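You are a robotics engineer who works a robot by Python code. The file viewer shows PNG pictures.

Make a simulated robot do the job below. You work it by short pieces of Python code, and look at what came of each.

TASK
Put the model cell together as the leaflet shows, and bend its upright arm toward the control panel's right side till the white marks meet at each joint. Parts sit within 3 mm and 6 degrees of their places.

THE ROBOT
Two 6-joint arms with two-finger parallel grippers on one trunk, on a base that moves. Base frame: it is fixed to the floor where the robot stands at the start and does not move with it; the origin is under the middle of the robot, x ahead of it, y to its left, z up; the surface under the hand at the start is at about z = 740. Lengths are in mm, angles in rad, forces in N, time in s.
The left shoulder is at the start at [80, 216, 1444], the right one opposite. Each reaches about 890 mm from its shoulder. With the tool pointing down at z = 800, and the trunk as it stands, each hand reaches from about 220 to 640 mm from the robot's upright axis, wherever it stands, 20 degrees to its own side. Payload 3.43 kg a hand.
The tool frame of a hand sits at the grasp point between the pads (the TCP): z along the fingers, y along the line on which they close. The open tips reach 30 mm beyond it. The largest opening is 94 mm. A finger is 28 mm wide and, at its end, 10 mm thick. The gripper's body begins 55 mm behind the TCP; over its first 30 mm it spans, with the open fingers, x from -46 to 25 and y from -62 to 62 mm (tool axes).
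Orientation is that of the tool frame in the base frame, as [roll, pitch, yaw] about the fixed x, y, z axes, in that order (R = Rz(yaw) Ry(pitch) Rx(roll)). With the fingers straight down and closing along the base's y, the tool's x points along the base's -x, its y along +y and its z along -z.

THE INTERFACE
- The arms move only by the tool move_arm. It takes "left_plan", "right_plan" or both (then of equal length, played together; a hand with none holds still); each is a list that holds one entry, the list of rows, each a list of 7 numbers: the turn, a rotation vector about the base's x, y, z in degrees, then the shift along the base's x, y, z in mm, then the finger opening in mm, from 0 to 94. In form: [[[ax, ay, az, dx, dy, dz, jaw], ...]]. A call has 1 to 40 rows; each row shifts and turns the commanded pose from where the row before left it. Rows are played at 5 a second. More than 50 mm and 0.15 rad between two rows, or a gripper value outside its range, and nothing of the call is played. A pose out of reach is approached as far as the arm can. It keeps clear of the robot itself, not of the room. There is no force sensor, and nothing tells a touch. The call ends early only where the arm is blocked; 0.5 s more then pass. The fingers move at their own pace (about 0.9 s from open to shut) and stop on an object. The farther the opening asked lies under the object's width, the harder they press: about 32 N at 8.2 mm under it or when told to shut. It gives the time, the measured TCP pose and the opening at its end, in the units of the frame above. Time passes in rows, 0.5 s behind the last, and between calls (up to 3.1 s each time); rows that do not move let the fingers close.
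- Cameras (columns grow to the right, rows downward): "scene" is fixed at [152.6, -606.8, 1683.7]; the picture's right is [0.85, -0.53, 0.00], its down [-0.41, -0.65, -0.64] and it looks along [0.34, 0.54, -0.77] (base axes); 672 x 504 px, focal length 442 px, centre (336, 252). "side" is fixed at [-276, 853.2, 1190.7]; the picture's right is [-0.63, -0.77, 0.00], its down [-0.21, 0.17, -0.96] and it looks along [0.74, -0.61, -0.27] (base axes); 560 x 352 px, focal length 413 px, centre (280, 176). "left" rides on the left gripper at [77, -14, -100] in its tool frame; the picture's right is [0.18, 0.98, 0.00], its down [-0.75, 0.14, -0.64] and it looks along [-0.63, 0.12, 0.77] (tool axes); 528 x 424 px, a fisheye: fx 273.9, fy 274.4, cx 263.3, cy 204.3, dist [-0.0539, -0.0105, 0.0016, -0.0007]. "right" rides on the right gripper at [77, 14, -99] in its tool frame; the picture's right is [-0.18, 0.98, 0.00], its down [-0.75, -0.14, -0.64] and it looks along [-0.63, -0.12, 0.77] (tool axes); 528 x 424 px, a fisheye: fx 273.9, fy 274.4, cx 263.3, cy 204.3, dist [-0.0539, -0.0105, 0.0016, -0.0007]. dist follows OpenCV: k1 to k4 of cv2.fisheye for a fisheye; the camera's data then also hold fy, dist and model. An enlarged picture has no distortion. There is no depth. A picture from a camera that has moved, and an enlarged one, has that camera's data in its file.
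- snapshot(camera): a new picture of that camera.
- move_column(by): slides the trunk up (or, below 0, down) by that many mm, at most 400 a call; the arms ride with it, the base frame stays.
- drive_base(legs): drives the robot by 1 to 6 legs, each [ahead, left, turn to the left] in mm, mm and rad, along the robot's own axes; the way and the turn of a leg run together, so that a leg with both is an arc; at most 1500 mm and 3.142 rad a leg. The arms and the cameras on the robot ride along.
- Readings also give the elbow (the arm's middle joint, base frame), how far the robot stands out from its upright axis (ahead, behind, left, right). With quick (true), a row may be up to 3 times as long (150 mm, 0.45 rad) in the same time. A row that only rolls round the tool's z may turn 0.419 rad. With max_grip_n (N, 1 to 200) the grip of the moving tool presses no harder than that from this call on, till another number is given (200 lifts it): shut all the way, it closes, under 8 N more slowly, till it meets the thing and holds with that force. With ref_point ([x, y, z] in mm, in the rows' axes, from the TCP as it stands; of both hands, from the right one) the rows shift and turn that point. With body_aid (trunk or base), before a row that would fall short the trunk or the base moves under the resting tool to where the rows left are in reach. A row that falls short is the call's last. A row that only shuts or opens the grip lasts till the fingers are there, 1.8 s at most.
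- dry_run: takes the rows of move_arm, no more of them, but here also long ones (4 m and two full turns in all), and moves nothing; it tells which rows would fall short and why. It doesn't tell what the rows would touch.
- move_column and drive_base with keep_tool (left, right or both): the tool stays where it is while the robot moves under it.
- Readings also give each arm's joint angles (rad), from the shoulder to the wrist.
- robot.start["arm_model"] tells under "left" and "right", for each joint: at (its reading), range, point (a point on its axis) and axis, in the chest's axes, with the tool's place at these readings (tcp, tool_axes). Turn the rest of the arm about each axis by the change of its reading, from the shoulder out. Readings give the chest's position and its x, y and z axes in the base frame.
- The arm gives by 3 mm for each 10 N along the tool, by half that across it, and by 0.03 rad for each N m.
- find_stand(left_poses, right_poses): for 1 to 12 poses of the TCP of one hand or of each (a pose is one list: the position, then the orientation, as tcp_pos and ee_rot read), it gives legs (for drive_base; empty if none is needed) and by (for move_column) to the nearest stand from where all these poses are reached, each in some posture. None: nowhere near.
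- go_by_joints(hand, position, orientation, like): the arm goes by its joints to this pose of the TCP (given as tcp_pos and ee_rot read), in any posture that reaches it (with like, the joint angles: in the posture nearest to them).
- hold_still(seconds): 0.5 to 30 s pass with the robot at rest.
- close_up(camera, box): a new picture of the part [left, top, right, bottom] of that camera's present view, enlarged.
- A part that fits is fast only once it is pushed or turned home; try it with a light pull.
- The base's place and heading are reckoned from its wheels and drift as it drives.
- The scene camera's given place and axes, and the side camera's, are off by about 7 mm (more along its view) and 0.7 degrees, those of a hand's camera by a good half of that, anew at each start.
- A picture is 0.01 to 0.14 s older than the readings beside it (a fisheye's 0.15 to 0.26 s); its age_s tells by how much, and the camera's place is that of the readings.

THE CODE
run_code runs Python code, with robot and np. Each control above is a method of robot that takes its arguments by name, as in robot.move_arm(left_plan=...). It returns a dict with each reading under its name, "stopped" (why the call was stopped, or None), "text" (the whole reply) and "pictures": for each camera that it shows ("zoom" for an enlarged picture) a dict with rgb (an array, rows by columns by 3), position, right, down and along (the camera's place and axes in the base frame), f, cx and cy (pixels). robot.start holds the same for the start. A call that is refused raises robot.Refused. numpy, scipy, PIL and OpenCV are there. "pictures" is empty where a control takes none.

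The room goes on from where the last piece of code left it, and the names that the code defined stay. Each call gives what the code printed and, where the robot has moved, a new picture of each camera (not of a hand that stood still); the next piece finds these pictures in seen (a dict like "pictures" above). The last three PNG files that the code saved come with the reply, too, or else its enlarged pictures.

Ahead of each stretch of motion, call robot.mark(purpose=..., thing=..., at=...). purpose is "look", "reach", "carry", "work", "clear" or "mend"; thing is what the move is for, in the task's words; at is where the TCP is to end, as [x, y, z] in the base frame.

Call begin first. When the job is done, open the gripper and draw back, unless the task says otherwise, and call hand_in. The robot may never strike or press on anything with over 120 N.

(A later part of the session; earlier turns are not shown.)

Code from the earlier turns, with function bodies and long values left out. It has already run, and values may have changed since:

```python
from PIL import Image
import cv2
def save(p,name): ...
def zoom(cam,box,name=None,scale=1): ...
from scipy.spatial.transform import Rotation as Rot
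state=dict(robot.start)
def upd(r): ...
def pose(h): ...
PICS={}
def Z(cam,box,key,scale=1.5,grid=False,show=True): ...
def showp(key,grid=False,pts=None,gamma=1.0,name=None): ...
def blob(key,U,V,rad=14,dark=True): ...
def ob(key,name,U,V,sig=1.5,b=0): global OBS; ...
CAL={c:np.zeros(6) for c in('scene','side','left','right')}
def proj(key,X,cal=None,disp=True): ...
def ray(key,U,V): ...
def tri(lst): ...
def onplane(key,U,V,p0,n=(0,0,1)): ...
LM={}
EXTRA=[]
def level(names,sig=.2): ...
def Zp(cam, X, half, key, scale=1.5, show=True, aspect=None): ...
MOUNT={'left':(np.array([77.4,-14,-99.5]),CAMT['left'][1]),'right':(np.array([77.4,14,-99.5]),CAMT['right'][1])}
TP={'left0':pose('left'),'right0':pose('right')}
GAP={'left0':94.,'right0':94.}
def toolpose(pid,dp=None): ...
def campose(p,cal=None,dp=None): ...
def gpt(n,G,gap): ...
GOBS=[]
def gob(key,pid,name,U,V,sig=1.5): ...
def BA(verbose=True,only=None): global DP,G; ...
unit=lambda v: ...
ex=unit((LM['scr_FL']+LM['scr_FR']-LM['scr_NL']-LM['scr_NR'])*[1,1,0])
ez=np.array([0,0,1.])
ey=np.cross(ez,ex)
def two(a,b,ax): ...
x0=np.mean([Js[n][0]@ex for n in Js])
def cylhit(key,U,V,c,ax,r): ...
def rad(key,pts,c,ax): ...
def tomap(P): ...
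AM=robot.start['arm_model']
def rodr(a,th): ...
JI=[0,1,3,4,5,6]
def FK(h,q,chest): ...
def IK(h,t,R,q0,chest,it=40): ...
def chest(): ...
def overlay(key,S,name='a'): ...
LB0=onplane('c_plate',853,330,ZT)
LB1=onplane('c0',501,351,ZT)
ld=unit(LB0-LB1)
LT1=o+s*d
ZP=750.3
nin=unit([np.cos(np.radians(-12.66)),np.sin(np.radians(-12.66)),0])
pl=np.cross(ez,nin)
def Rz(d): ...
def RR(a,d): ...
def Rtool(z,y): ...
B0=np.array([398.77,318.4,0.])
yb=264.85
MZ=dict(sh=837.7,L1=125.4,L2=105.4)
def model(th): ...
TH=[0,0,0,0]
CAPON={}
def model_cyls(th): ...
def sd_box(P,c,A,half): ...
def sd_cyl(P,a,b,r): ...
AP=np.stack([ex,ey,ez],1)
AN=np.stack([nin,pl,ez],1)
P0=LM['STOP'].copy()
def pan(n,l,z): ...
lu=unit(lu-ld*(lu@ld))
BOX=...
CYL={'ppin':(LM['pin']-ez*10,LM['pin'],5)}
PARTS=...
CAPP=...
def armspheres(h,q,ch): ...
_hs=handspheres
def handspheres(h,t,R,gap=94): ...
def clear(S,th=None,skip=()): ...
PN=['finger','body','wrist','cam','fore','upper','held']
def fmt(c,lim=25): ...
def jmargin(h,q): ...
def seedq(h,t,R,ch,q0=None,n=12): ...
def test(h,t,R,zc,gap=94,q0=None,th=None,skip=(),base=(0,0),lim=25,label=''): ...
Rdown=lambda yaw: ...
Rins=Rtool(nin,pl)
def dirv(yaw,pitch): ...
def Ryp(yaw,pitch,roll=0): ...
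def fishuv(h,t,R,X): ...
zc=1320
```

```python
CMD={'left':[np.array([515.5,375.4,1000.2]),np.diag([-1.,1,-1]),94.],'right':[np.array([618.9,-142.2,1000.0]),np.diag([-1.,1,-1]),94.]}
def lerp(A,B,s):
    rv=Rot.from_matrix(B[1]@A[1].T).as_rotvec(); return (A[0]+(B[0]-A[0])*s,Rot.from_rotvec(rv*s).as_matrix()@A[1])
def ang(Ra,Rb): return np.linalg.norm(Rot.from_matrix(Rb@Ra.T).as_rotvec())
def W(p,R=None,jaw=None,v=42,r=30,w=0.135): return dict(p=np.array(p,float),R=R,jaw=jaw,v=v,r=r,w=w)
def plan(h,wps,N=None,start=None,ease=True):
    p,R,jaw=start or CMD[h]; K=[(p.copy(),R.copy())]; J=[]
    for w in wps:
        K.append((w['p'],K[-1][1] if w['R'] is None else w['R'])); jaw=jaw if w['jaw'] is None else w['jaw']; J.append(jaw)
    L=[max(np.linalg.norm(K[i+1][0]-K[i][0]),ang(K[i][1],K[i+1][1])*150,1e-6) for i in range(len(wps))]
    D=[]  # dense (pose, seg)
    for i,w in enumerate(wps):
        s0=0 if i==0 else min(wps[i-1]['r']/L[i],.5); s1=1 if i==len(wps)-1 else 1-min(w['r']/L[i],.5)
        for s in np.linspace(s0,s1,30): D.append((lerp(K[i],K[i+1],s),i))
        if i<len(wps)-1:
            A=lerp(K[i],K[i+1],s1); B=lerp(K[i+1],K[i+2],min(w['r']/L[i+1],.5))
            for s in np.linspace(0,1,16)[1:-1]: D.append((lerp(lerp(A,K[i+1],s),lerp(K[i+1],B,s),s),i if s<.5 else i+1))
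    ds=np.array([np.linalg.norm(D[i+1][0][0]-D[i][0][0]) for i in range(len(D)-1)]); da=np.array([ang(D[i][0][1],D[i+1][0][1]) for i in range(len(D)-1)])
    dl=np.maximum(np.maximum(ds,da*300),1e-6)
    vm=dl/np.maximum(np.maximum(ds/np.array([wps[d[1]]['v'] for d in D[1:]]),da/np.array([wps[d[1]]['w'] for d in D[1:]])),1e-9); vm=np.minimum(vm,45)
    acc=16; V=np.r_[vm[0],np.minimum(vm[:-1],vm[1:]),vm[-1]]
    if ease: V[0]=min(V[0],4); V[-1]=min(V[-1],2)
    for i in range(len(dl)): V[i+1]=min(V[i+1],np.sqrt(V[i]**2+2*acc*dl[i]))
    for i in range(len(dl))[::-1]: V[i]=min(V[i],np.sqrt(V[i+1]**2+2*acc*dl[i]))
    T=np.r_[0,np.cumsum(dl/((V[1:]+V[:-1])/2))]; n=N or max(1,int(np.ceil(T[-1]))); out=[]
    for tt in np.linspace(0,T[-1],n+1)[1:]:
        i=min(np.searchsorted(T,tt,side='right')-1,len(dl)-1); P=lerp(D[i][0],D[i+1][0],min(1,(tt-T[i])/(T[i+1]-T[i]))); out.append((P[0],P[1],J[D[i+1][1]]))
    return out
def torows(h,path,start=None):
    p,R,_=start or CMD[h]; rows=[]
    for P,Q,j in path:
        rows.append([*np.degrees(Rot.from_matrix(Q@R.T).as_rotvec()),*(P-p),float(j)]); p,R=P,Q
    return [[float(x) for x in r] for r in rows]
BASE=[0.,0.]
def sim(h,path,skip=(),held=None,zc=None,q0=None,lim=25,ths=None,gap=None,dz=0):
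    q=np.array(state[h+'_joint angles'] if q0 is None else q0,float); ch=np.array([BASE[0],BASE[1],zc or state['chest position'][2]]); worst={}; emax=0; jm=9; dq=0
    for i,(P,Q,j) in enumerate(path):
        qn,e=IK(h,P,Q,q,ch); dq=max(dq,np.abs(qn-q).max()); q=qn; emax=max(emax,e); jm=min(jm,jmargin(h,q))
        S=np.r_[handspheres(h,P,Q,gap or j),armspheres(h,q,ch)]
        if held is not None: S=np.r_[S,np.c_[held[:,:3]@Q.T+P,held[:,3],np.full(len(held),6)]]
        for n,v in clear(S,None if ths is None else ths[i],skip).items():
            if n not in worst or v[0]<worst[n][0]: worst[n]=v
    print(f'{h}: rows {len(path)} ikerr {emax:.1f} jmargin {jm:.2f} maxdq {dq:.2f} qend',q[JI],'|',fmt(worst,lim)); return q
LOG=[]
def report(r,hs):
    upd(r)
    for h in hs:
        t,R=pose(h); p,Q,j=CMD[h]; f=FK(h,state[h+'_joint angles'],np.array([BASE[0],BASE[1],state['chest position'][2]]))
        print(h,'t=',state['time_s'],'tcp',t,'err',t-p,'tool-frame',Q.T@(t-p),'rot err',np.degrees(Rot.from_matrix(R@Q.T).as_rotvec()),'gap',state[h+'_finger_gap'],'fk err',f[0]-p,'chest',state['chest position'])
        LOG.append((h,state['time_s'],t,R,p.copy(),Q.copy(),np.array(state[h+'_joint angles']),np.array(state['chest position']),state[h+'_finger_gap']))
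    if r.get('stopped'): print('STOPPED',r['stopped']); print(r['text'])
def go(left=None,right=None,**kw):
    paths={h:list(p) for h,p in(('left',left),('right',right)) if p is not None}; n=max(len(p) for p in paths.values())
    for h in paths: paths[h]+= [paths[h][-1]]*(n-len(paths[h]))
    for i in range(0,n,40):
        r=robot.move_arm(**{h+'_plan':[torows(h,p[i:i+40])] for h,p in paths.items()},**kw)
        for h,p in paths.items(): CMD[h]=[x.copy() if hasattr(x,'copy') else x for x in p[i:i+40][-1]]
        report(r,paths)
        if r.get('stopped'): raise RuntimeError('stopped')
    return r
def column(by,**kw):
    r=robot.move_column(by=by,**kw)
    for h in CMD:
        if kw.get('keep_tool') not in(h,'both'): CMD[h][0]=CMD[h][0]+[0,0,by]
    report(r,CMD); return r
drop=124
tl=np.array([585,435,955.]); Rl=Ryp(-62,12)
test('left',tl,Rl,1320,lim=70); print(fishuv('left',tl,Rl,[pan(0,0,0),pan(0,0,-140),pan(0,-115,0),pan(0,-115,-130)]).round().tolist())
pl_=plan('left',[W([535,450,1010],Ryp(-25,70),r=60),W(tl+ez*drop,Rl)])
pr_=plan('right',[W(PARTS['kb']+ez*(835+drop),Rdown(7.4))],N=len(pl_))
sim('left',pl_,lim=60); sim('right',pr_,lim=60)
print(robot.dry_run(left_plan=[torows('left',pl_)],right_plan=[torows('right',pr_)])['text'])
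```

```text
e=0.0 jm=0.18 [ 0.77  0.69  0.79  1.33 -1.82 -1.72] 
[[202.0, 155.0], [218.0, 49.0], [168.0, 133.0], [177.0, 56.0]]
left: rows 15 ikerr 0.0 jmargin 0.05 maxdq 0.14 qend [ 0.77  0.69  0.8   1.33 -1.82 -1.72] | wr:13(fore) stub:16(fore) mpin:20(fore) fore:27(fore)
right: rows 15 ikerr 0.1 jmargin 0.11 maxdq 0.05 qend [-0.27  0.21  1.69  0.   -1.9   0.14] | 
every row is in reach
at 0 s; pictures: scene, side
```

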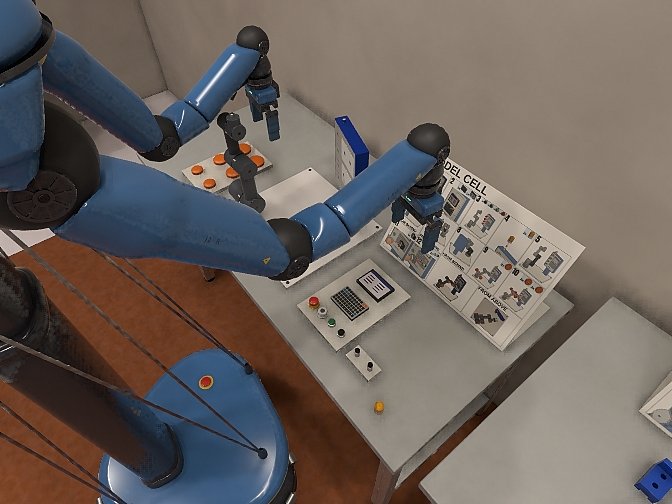

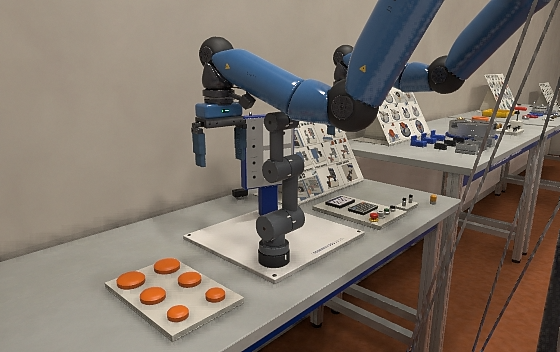

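```python
q=np.array(state['left_joint angles']); 
for P,Q,j in pl_[:8]:
    q,e=IK('left',P,Q,q,chest()); print(fmt(clear(armspheres('left',q,chest())),60))
robot.mark(purpose='reach',thing='keyboard (left arm swings clear of the model on the way)',at=(PARTS['kb']+ez*835).tolist())
go(left=pl_,right=pr_)
column(-drop);
```

```text
wr:13(fore) stub:16(fore) mpin:20(fore) fore:27(fore)
wr:16(fore) stub:26(fore) mpin:31(fore) fore:31(fore)
wr:24(fore) fore:39(fore) stub:41(fore) mpin:48(fore)
wr:33(fore) fore:49(fore) stub:56(fore)
wr:45(fore) fore:60(fore)
wr:56(fore)


left t= 3.4 tcp [ 585.4  435.5 1079.1] err [0.4 0.5 0.1] tool-frame [-0.05  0.59 -0.27] rot err [ 0.11 -0.17  0.39] gap 93.9 fk err [0.19 0.43 0.31] chest [0.1, 0.8, 1443.7]
right t= 3.4 tcp [ 487.9 -104.   958.2] err [-0.6 -0.6 -0.8] tool-frame [ 0.67 -0.52  0.8 ] rot err [-0.1  -0.36  0.14] gap 94.3 fk err [-0.78 -0.19  0.  ] chest [0.1, 0.8, 1443.7]
left t= 5.5 tcp [585.2 435.5 956.6] err [0.2 0.5 1.6] tool-frame [-1.49  0.41 -0.67] rot err [ 0.06 -0.07  0.23] gap 93.9 fk err [0.41 0.78 2.56] chest [0.4, -0.2, 1321.3]
right t= 5.5 tcp [ 488.6 -103.3  834.2] err [ 0.1  0.1 -0.8] tool-frame [-0.11  0.09  0.8 ] rot err [-0.1  -0.36  0.02] gap 94.3 fk err [0.48 0.15 1.83] chest [0.4, -0.2, 1321.3]
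at 6 s; pictures: scene, right, left, side
```

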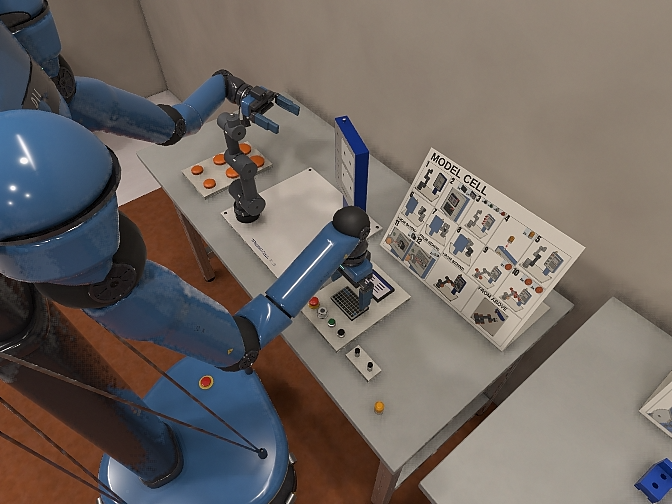

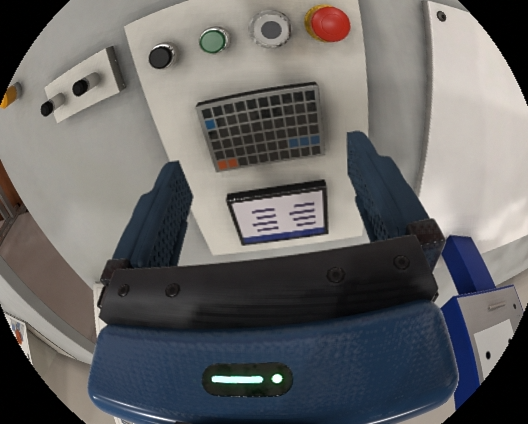

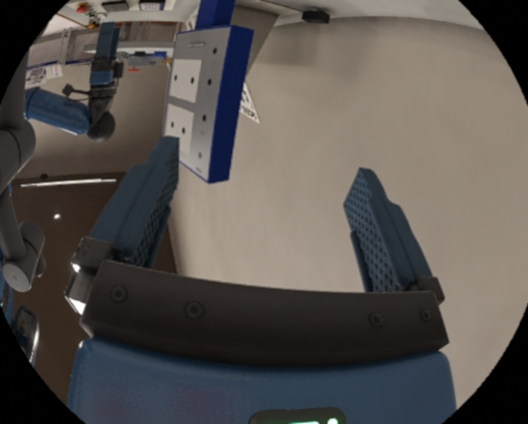

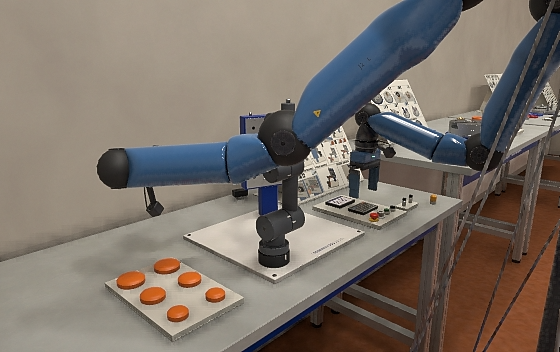

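```python
def rectify(key,o,u,v,wmm,hmm,k):
    pts=[o,o+u*wmm,o+u*wmm+v*hmm,o+v*hmm]; src=np.float32(proj(key,np.array(pts),disp=False))
    dst=np.float32([[0,0],[wmm*k,0],[wmm*k,hmm*k],[0,hmm*k]])
    return cv2.warpPerspective(PICS[key]['rgb'],cv2.getPerspectiveTransform(src,dst),(int(wmm*k),int(hmm*k)),flags=cv2.INTER_CUBIC)
Z('scene',[385,150,497,245],'c_leaf',1.5,show=False)
Image.fromarray(rectify('c_leaf',LB0+lu*280,-ld,-lu,185,185,6)).save('a.png')
for h in('left','right'):
    p=seen[h]; t,R=pose(h); A=np.stack([p['right'],p['down'],p['along']],1)
    print(h,R.T@(p['position']-t),np.degrees(Rot.from_matrix(A@(R@MOUNT[h][1]).T).as_rotvec()))
p=Z('right',[140,5,380,260],'r1',2); p['pid']='right1'
p=Z('left',[140,15,270,190],'l1',2); p['pid']='left1'
```

```text
left [ 75.94 -14.23 -98.93] [-0.1   0.09  0.2 ]
right [  75.99   14.86 -100.1 ] [ 0.07 -0.13 -0.  ]
at 6 s; pictures: a.png, r1.png, l1.png
```

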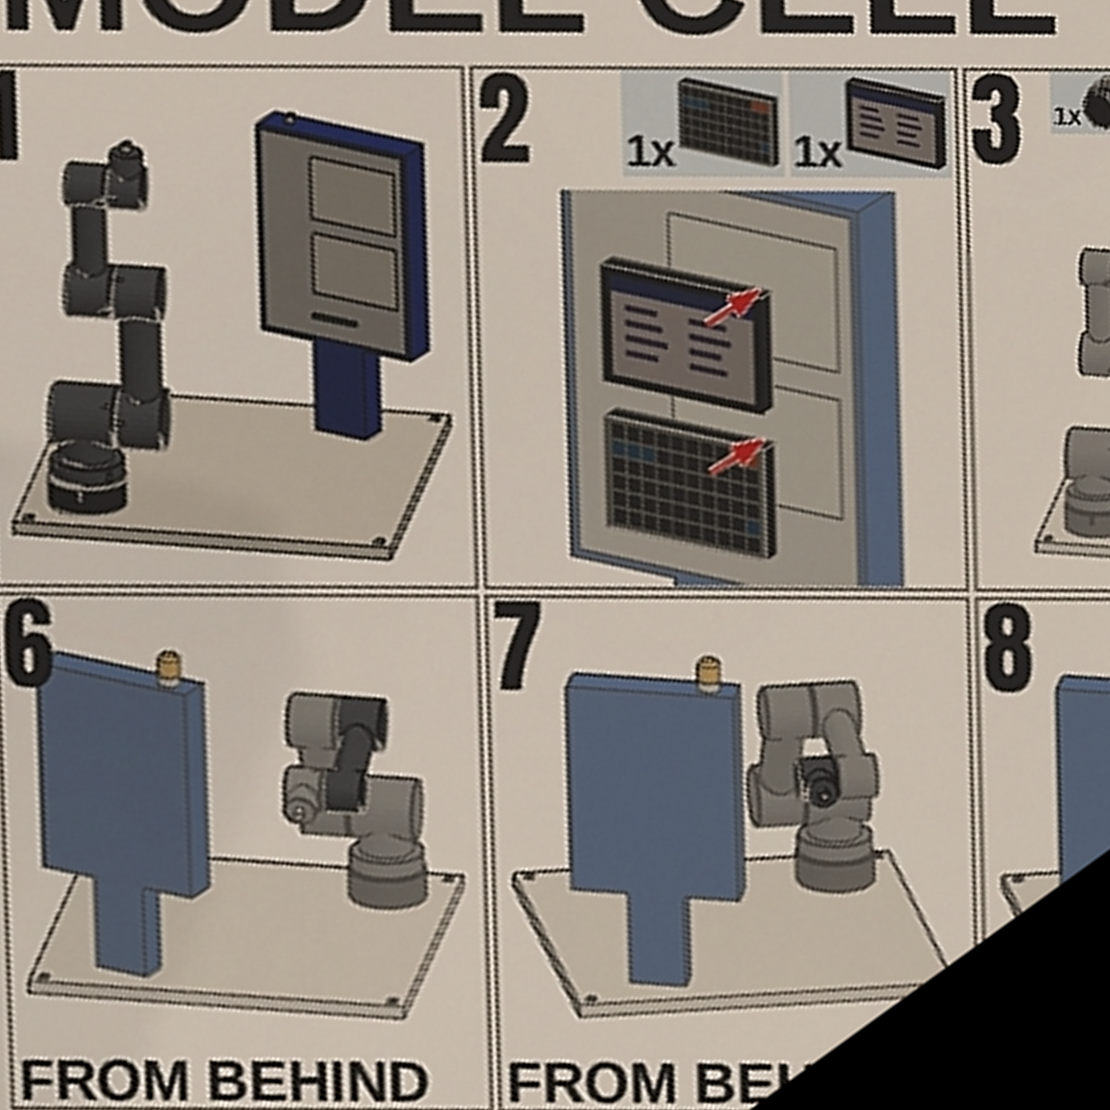

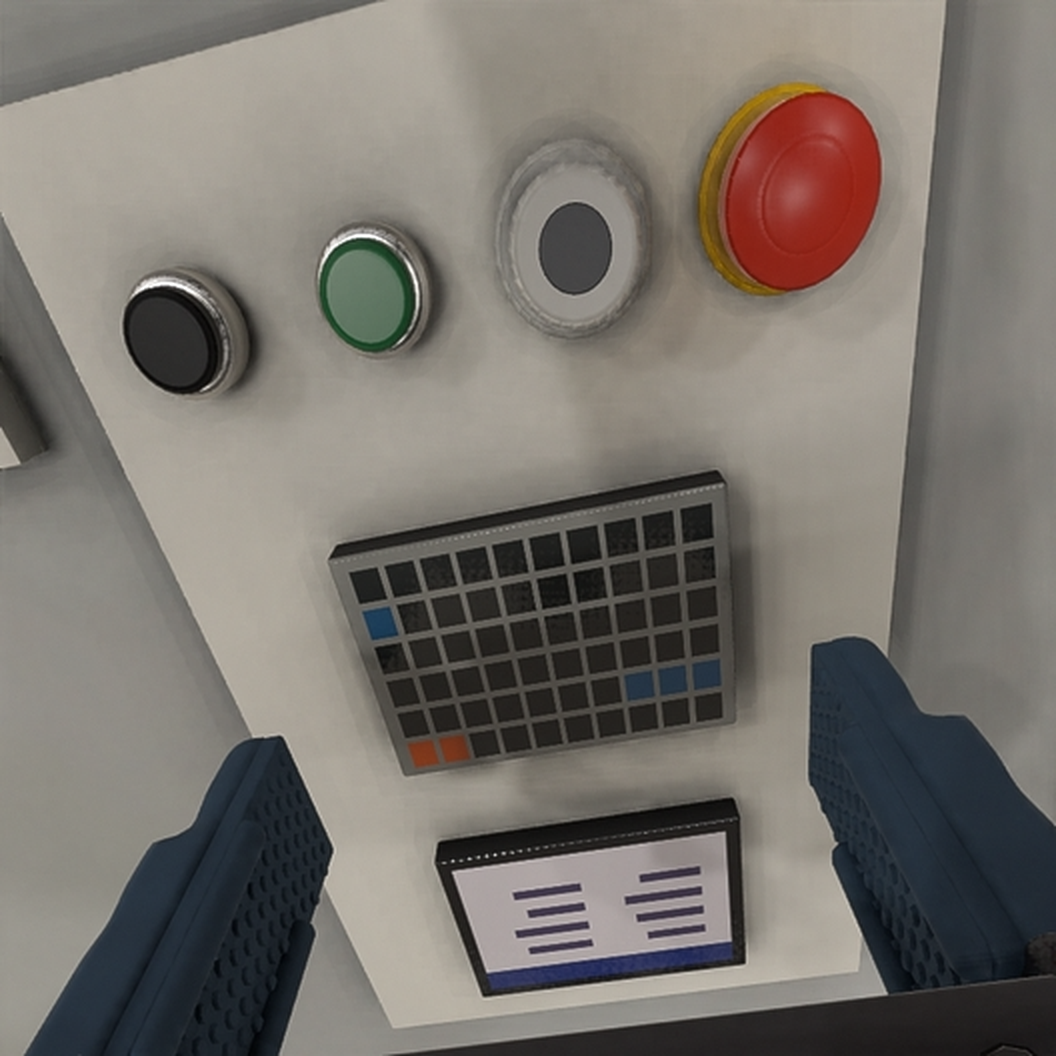

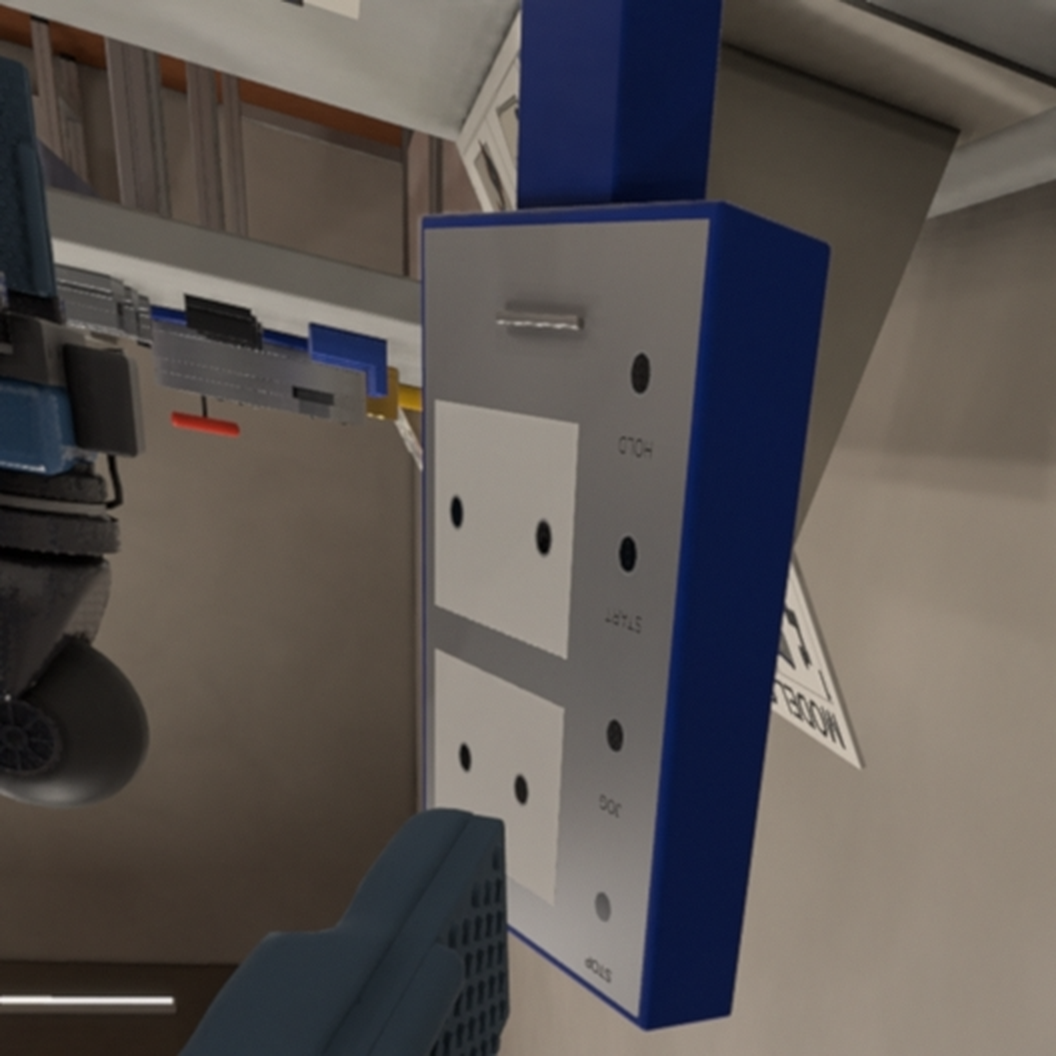

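```python
def chestpose():
    c=np.array(state['chest position'],float); return np.array([BASE[0],BASE[1],c[2]])
def best(h,camp=None,loaded=False):
    t,R=pose(h); f=FK(h,state[h+'_joint angles'],chestpose()); p,Q,_=CMD[h]
    Rs=[R,f[1]]+([] if loaded else [Q]); Rm=Rot.from_matrix(np.array(Rs)).mean(weights=[1,2,1][:len(Rs)]).as_matrix()
    ts=[t,f[0]]; w=[1,.7]
    if camp is not None: ts.append(np.array(camp)-Rm@(MOUNT[h][0]-[.4,0,0])); w.append(1)
    if not loaded: ts.append(p); w.append(.5)
    return np.average(ts,axis=0,weights=w),Rm
NP={'left':1,'right':1}; CUR={}
def Z(cam,box,key,scale=None,show=True,loaded=False):
    r=robot.close_up(camera=cam,box=[int(round(b)) for b in box]); p=dict(r['pictures']['zoom']); p['cam']=cam
    p['scale']=scale or (1.5 if cam=='scene' else 2)
    if cam in MOUNT:
        sig=(tuple(state[cam+'_tcp_pos']),tuple(state[cam+'_ee_rot']))
        if CUR.get(cam,(None,))[0]!=sig:
            NP[cam]+=1; pid=cam+str(NP[cam]); CUR[cam]=(sig,pid); TP[pid]=best(cam,p['position'],loaded); GAP[pid]=state[cam+'_finger_gap']
        p['pid']=CUR[cam][1]
    PICS[key]=p
    if show: showp(key)
    return p
def Zp(cam,X,half,key,scale=None,show=True,loaded=False):
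    if cam in MOUNT: (u,v),=fishuv(cam,*pose(cam),X); W_,H_=528,424; hv=half
    else:
        (u,v),=proj('c0' if cam=='scene' else 's0',X); H_,W_=PICS['c0' if cam=='scene' else 's0']['rgb'].shape[:2]; hv=half*H_/W_
    return Z(cam,[max(u-half,0),max(v-hv,0),min(u+half,W_),min(v+hv,H_)],key,scale,show,loaded)
for h in('left','right'):
    TP[h+'1']=best(h,seen[h]['position']); GAP[h+'1']=94; CUR[h]=((tuple(state[h+'_tcp_pos']),tuple(state[h+'_ee_rot'])),h+'1'); print(TP[h+'1'][0])
TP['left0']=(np.array([515.85,375.5,1000.15]),np.diag([-1.,1,-1])); TP['right0']=(np.array([619.2,-142.1,999.6]),np.diag([-1.,1,-1]))
DPS=np.array([.4,.4,.4,.0013,.0013,.0013])
for n,q in dict(HOLD=(640,373),START=(628,554),JOG=(615,735),STOP=(603,906),KL=(544,537),KR=(457,511),SL=(521,789),SR=(465,757)).items(): ob('l1',n,*q,sig=1,b=24)
ob('l0_b','KR',331,126,sig=1,b=30)
for n,q in dict(K_NR=(329,559),K_NL=(726,484),K_FR=(405,775),K_FL=(735,721),S_NR=(436,864),S_NL=(740,816),S_FR=(484,996),S_FL=(746,963),T1_FR=(393,1028),T1_FL=(859,972)).items(): ob('r1',n,*q,sig=2.5)
ob('r1','jog_t',575,248,1.5); ob('c_parts','jog_t',307,436,1.5); ob('s_parts','jog_t',564,364,1.5)
ob('r1','green_t',364,294,2); ob('c_parts','green_t',373,511,2); ob('s_parts','green_t',614,345,2)
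ob('r1','black_t',166,341,2); ob('c_parts','black_t',441,587,2); ob('s_parts','black_t',661,323,2)
ob('r1','red_t',806,193,2); ob('c_parts','red_t',243,362,2); ob('s_parts','red_t',513,381,3)
def coplanar(L,cal):
    u=unit((L['KR']-L['STOP'])*[1,1,0]); n=np.cross(ez,u); return np.array([(L[k]-L['STOP'])@n for k in('SL','SR','KL')])/.1
EXTRA.extend([level(['KL','KR']),coplanar,level(['K_NL','K_NR','K_FL','K_FR'],.3),level(['S_NL','S_NR','S_FL','S_FR'],.3)])
BA()
```

```text
[585.24 435.2  956.83]
[ 488.92 -102.95  835.06]
  big ('l0_g', 't-f') [0.13 4.43]
rms 0.42824153796718156 G [ 24.28  21.59  39.29 -64.76  13.32   0.75  29.75  25.65   6.49 -89.57]
scene [ 5.28  0.87 -0.39] [ 0.03 -1.08 -0.21] sd [1.62 1.28 1.61] [0.07 0.08 0.06]
side [ 0.97  0.65 -0.75] [0.36 0.08 0.02] sd [1.53 1.3  1.68] [0.06 0.08 0.06]
left [-2.31 -5.68  6.34] [ 0.07 -0.14  0.03] sd [0.19 0.45 0.58] [0.1  0.08 0.07]
right [-0.54 -0.5  -3.87] [-0.01  0.03 -0.01] sd [0.23 0.47 0.63] [0.11 0.12 0.1 ]
left0 [-0.09 -0.15  0.08] [-0.01 -0.   -0.04]
left1 [ 0.17  0.06 -0.12] [-0.    0.02  0.03]
right0 [-0.13  0.19  0.13] [ 0.01 -0.    0.01]
right1 [ 0.03 -0.07 -0.08] [-0.   -0.01 -0.01]
CT_FL [539.69 648.9  753.18] [0.92 0.84 0.72]
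CT_FR [560.48 490.93 753.26] [0.83 0.72 0.71]
CT_NL [292.64 616.45 753.37] [0.8  0.8  0.71]
CT_NR [312.93 458.44 753.25] [0.72 0.68 0.72]
HOLD [636.71 196.71 878.8 ] [0.44 0.4  0.53]
JOG [636.7  196.71 966.84] [0.44 0.4  0.6 ]
KL [626.9  152.82 921.82] [0.45 0.46 0.59]
KR [614.68  98.12 921.78] [0.49 0.59 0.62]
K_FL [508.7  -59.32 762.53] [0.64 0.58 0.79]
K_FR [ 519.58 -141.23  762.7 ] [0.69 0.62 0.78]
K_NL [454.25 -66.42 762.64] [0.6  0.55 0.78]
K_NR [ 464.85 -148.53  762.72] [0.63 0.58 0.78]
SL [625.15 145.01 996.86] [0.45 0.44 0.63]
SR [616.42 105.94 996.87] [0.48 0.45 0.63]
START [636.7  196.74 919.87] [0.44 0.4  0.56]
STOP [ 636.7   196.71 1017.81] [0.43 0.38 0.63]
S_FL [593.68 -48.21 763.  ] [0.76 0.66 0.77]
S_FR [ 604.25 -130.46  763.06] [0.8  0.69 0.77]
S_NL [536.98 -55.61 763.02] [0.68 0.61 0.77]
S_NR [ 548.17 -137.71  763.13] [0.71 0.63 0.77]
T1_FL [609.93  -7.61 753.26] [0.64 0.57 0.7 ]
T1_FR [ 630.24 -165.73  753.28] [0.7  0.63 0.71]
T1_NL [372.96 -38.85 753.16] [0.69 0.65 0.71]
T1_NR [ 393.48 -196.57  753.2 ] [0.72 0.66 0.72]
black_t [ 424.24 -166.63  768.28] [0.62 0.58 0.9 ]
green_t [ 419.5  -130.79  768.81] [0.6  0.51 0.93]
jog_t [415.17 -95.15 770.7 ] [0.56 0.44 0.82]
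pin [ 653.62  193.66 1057.09] [0.68 0.6  0.72]
red_t [410.28 -59.63 773.78] [0.58 0.55 1.12]
scr_FL [651.26 399.23 753.39] [0.93 0.84 0.75]
scr_FR [692.71  75.65 753.39] [0.92 0.94 0.77]
scr_NL [342.72 359.38 753.38] [0.76 0.81 0.76]
scr_NR [384.88  36.2  753.38] [0.66 0.61 0.74]
at 6 s; pictures: none, as the robot has not moved
```

```python
def shift_all(d):
    global B0
    for n in BOX: BOX[n]=(BOX[n][0]+d,)+BOX[n][1:]
    for n in CYL: CYL[n]=(CYL[n][0]+d,CYL[n][1]+d,CYL[n][2])
    for n in PARTS: PARTS[n]=PARTS[n]+d*[1,1,0]
    B0=B0+d*[1,1,0]; MZ['sh']+=d[2]
shift_all(np.array([-1.8,-1,2.6]))
def refresh():
    global P0,nin,pl,AN,ZP
    P0=np.mean([LM[n] for n in('STOP','JOG','START','HOLD')],0); P0[2]=LM['STOP'][2]
    pl=unit((P0-LM['KR'])*[1,1,0]); nin=np.cross(pl,ez); AN=np.stack([nin,pl,ez],1); ZP=np.mean([LM[n][2] for n in LM if n[:3]=='T1_'])
    BOX['panel']=(pan(16.5,-52.5,-67),AN,np.array([17,77.5,98]))
    print('panel yaw',np.degrees(np.arctan2(nin[1],nin[0])),'P0',P0,'ZP',ZP)
refresh()
def rect(pre):
    c=np.mean([LM[pre+k] for k in('_NL','_NR','_FL','_FR')],0); l=(LM[pre+'_NL']+LM[pre+'_FL']-LM[pre+'_NR']-LM[pre+'_FR'])/2; f=(LM[pre+'_FR']+LM[pre+'_FL']-LM[pre+'_NR']-LM[pre+'_NL'])/2
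    return c,np.linalg.norm(l),np.linalg.norm(f),np.degrees(np.arctan2(-l[0],l[1]))
print(rect('K'),rect('S'),rect('T1'))
kc=rect('K')[0]
pa=plan('right',[W([kc[0],kc[1],785.5],Rdown(7.4),v=25)]); sim('right',pa)
robot.mark(purpose='reach',thing='keyboard',at=[kc[0],kc[1],785.5])
go(right=pa)
Zp('right',kc,130,'r2'); Zp('side',kc,47,'s2'); Zp('scene',kc,56,'c2');
```

```text
panel yaw -12.590598017590898 P0 [ 636.7   196.72 1017.81] ZP 753.2230334685108
(array([ 486.84, -103.87,  762.65]), np.float64(82.71148515164673), np.float64(55.06194187756782), np.float64(7.464653338740769)) (array([570.77, -93.  , 763.05]), np.float64(82.88815417944306), np.float64(56.8674105468173), np.float64(7.541295244908515)) (array([ 501.65, -102.19,  753.22]), np.float64(159.23182029389014), np.float64(238.8940346967394), np.float64(7.3658774416504675))
right: rows 4 ikerr 0.0 jmargin 0.14 maxdq 0.05 qend [-0.27  0.18  1.56  0.   -1.74  0.14] | tray:3(finger) kb:5(finger) table:13(finger)
right t= 6.7 tcp [ 486.5 -104.8  784.3] err [-0.34 -0.93 -1.2 ] tool-frame [ 0.46 -0.87  1.2 ] rot err [-0.12 -0.25  0.02] gap 94.3 fk err [-1.43 -1.24 -0.47] chest [0.6, -0.1, 1321.2]
at 7 s; pictures: scene, right, side, r2.png, s2.png, c2.png
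```

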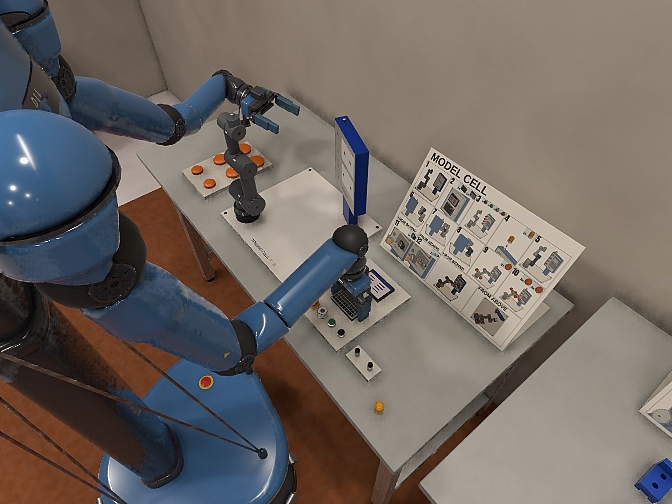

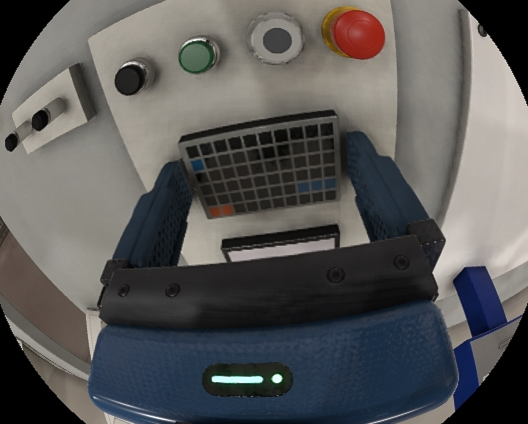

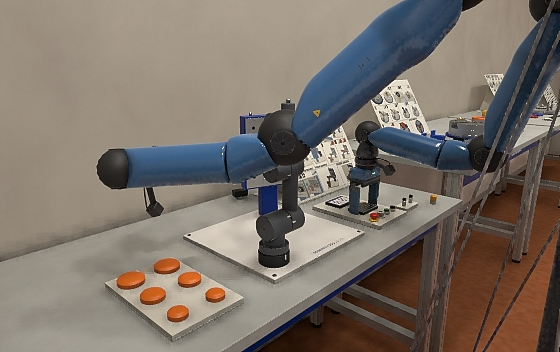

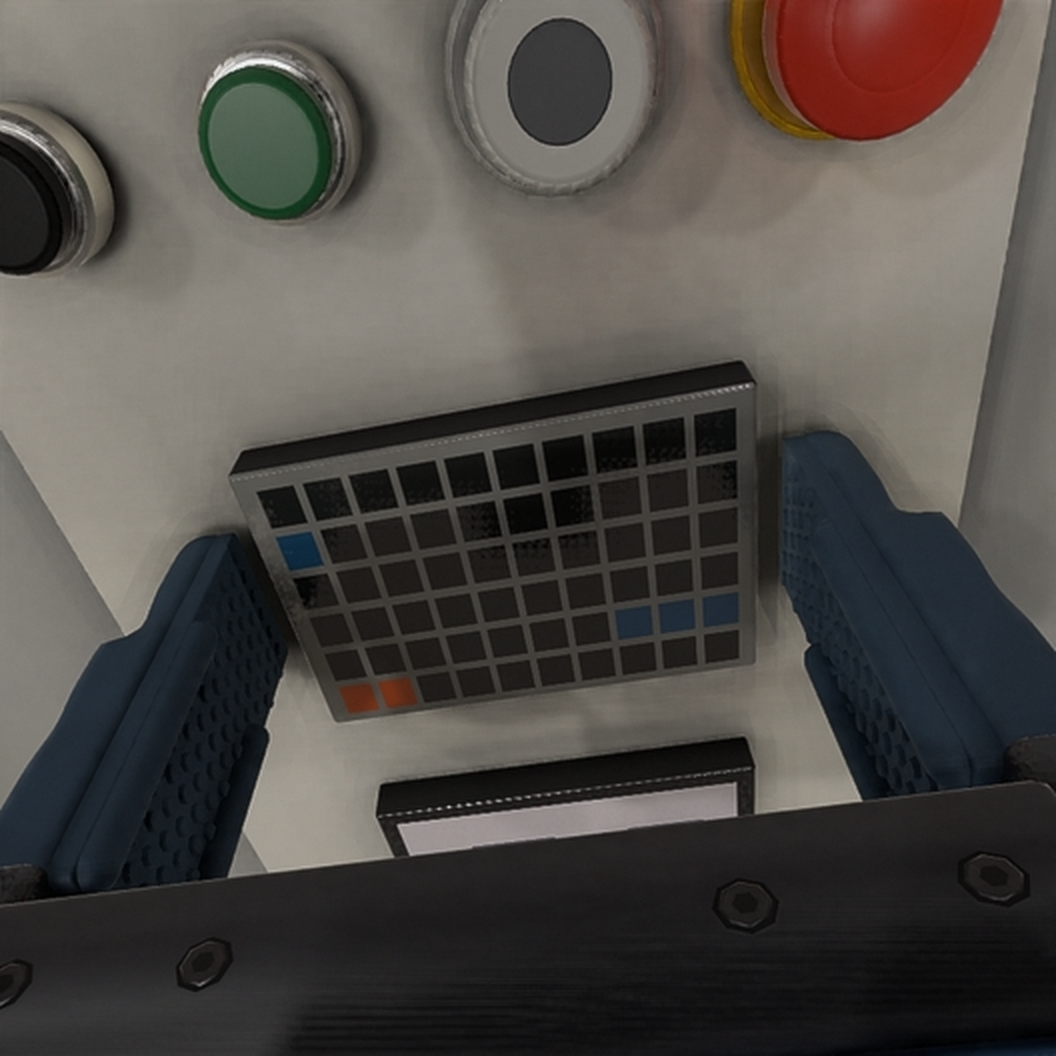

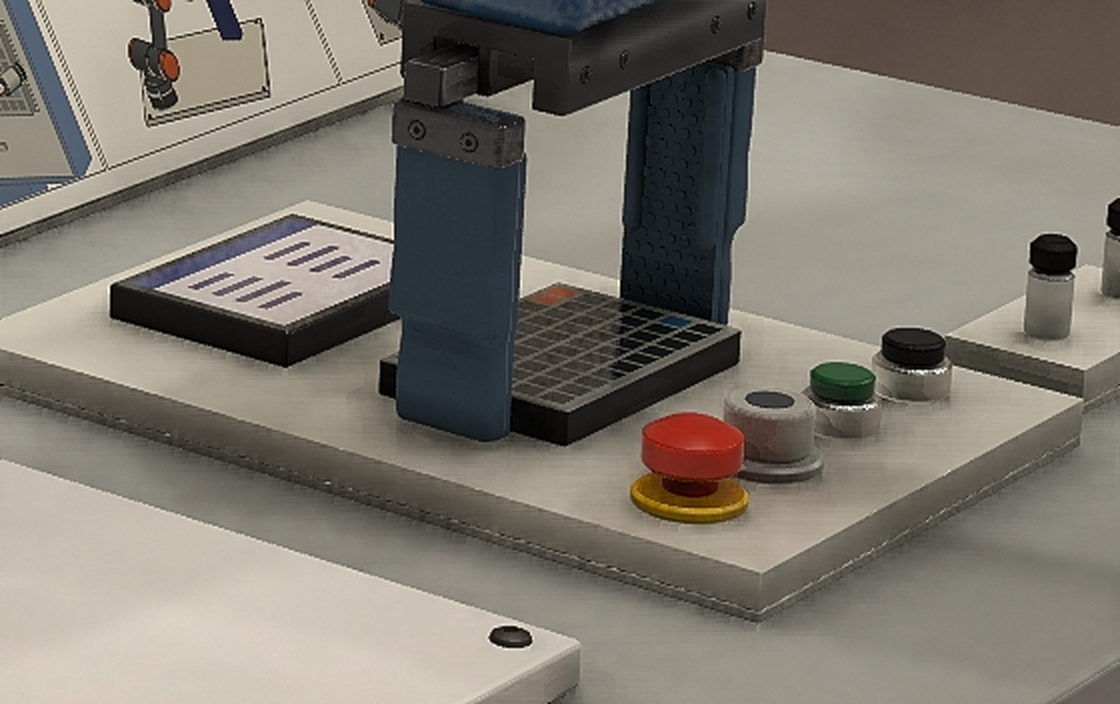

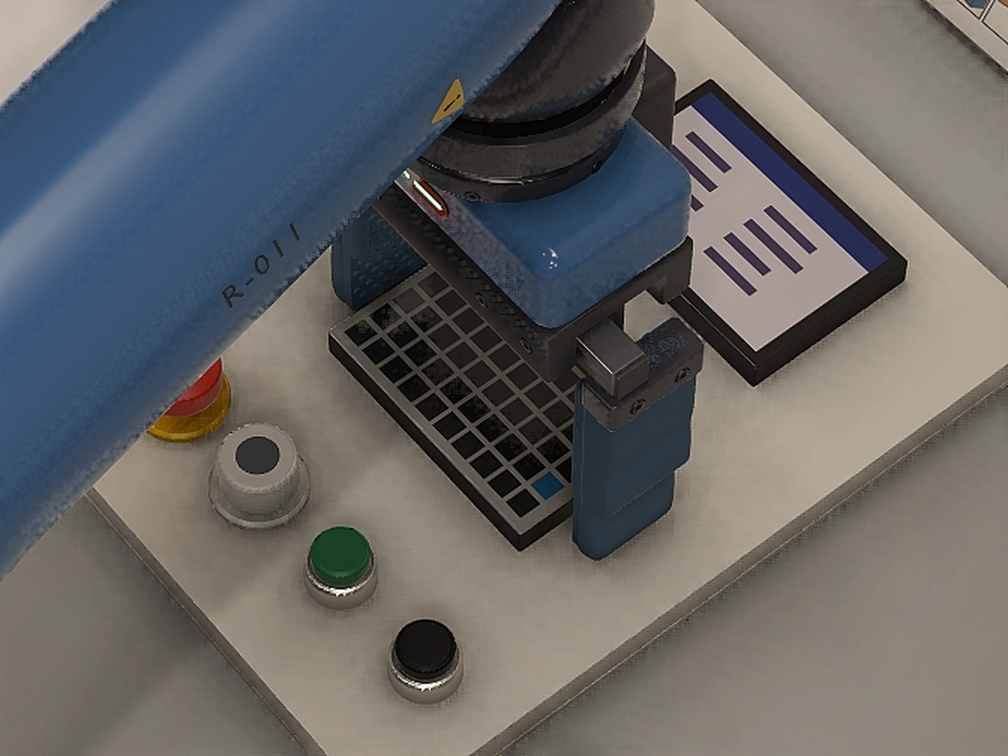

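```python
pid=PICS['r2']['pid']
for n,q in dict(K_NR=(230,477),K_NL=(756,383),K_FR=(334,722),K_FL=(754,660),S_NR=(377,816),S_NL=(754,765),jog_t=(560,81),green_t=(261,142)).items(): ob('r2',n,*q,sig=2.5)
for n,q in zip(('b+','a+','a-','b-'),((586,74),(625,60),(716,25),(752,11))): gob('s2',pid,n,*q,sig=2)
for n,q in zip(('a-','b-'),((482,301),(526,345))): gob('c2',pid,n,*q,sig=2)
for n,q in zip(('a-','a+','b+'),((204,964),(746,905),(994,878))): gob('r2',pid,n,*q,sig=2.5)
GOBS[:]=[o for o in GOBS if not(o[0]=='l0_g' and o[2]=='t-f')]
BA(only=['STOP','KL','KR','T1_NL']); refresh(); kc=rect('K')[0]
t,R=toolpose(pid); print(t,'K in tool',R.T@(kc-t),'tray in tool z',t[2]-ZP, 'K bottom',onplane('r2',743,361,LM['K_NL'],ex),onplane('r2',241,452,LM['K_NL'],ex))
def fingerpts(t,R,gap): return np.array([t+R@[x,s*(gap/2+y),30] for s in(1,-1) for x in(14,-14) for y in(0,10)])
showp('s2',pts=proj('s2',fingerpts(t,R,94))/2,name='a'); showp('c2',pts=proj('c2',fingerpts(t,R,94))/1.5,name='b')
```

```text
rms 0.38811761921479887 G [ 24.63  21.52  39.16 -64.55  13.6    0.63  29.69  26.     6.47 -89.3 ]
scene [5.15 1.19 0.24] [ 0.04 -1.08 -0.24] sd [1.57 1.24 1.41] [0.06 0.08 0.05]
side [1.52 0.43 0.02] [ 0.33  0.05 -0.02] sd [1.42 1.28 1.46] [0.06 0.07 0.06]
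left [-2.23 -5.99  6.45] [ 0.1  -0.16  0.02] sd [0.19 0.44 0.56] [0.09 0.08 0.07]
right [-0.75 -0.9  -3.63] [-0.12  0.15 -0.02] sd [0.2  0.46 0.59] [0.1  0.11 0.09]
left0 [ 0.01 -0.14 -0.07] [-0.01 -0.   -0.02]
left1 [ 0.12  0.08 -0.1 ] [-0.01  0.02  0.02]
right0 [-0.24  0.08  0.29] [-0.01  0.06  0.02]
right1 [-0.23 -0.26 -0.11] [-0.01  0.   -0.01]
right2 [0.34 0.27 0.01] [ 0.07 -0.08  0.01]
KL [626.74 152.95 921.48] [0.44 0.43 0.59]
KR [614.54  98.26 921.45] [0.48 0.56 0.62]
STOP [ 636.54  196.86 1017.39] [0.42 0.36 0.62]
T1_NL [373.04 -38.85 753.  ] [0.65 0.62 0.68]
panel yaw -12.578773187153356 P0 [ 636.54  196.86 1017.39] ZP 753.0384178371714
[ 486.24 -104.33  784.79] K in tool [-0.5   0.25 22.58] tray in tool z 31.75455216955379 K bottom [454.2  -66.46 753.12] [ 464.84 -149.05  753.33]
at 7 s; pictures: a.png, b.png
```

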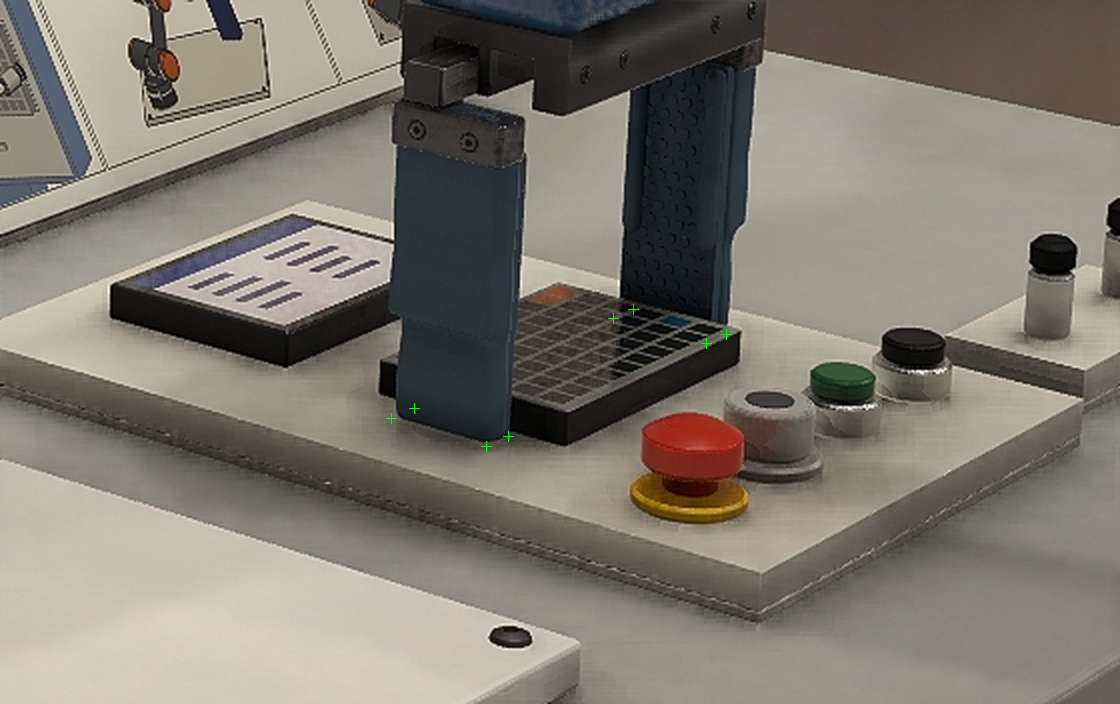

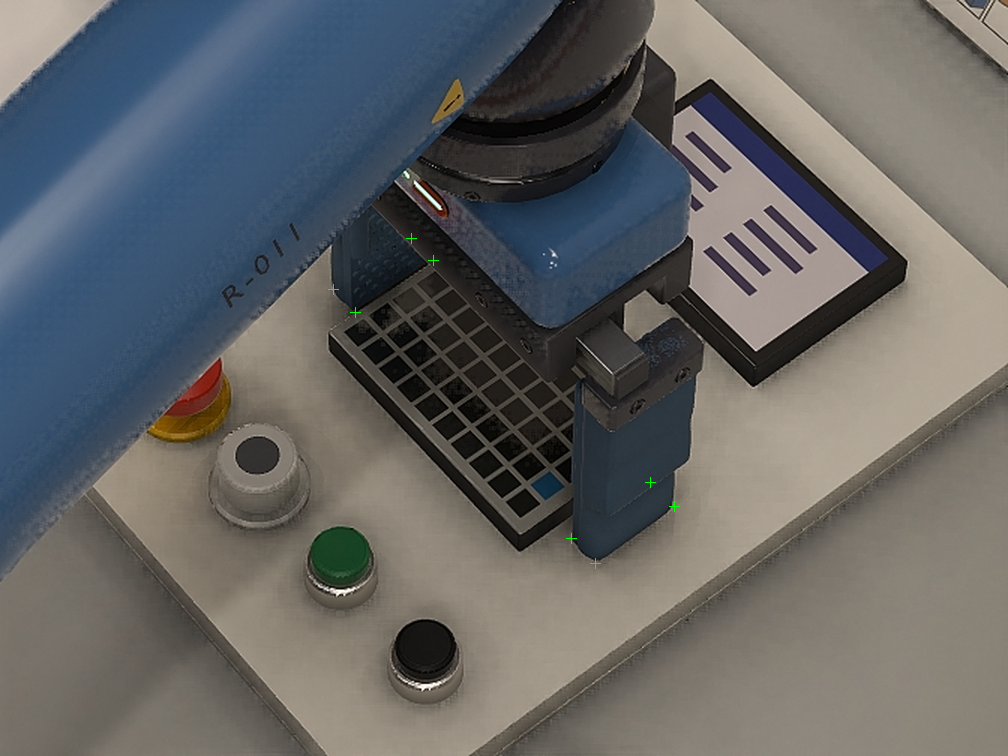

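```python
def grip(h,jaw,**kw):
    p,R,_=CMD[h]; return go(**{h:[(p.copy(),R.copy(),jaw)]},**kw)
def plateheld(z0,a,b): return np.array([[x,y,z0-4.5,5] for x in np.linspace(-a+5,a-5,4) for y in np.linspace(-b+5,b-5,6)]+[[0,y,z0+5,5] for y in(-28,28)])
Rins=Rtool(nin,pl); KC=(LM['KL']+LM['KR'])/2; SC=(LM['SL']+LM['SR'])/2
p0=CMD['right'][0]
pa=plan('right',[W(p0+ez*28,jaw=0,v=14,r=12),W(p0+[10,40,85],Ryp(2,62),r=60),W(KC-nin*(31.75+22)+ez*0.5,Rins)],)
BOX.pop('kb',None)
sim('right',pa[3:],held=plateheld(31.75,28,41),gap=82,lim=40); print(robot.dry_run(right_plan=[torows('right',pa)])['text'])
robot.mark(purpose='reach',thing='keyboard',at=p0.tolist())
grip('right',0)
assert 77<state['right_finger_gap']<85
robot.mark(purpose='carry',thing='keyboard',at=(KC-nin*31.75).tolist())
go(right=pa)
Z('right',[130,20,420,280],'r3'); Zp('left',KC-nin*15,55,'l3'); Zp('scene',KC-nin*15,56,'c3');
```

```text
right: rows 13 ikerr 0.1 jmargin 0.27 maxdq 0.21 qend [-0.94  0.42  1.   -1.64 -1.17  1.74] | panel:11(held) el:28(wrist) upper:33(wrist)
every row is in reach
right t= 7.9 tcp [ 486.9 -104.6  784.1] err [ 0.06 -0.73 -1.4 ] tool-frame [ 0.04 -0.73  1.4 ] rot err [-0.06 -0.24  0.14] gap 83.0 fk err [-0.57 -1.01  0.06] chest [0.6, -0.1, 1321.2]
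right t= 11.6 tcp [568.6 137.7 922.2] err [0.42 0.39 0.23] tool-frame [-0.23  0.47  0.32] rot err [0.21 0.06 0.09] gap 83.0 fk err [-1.08  0.94  1.66] chest [0.7, -0.0, 1321.2]
at 12 s; pictures: scene, right, side, r3.png, l3.png, c3.png
```

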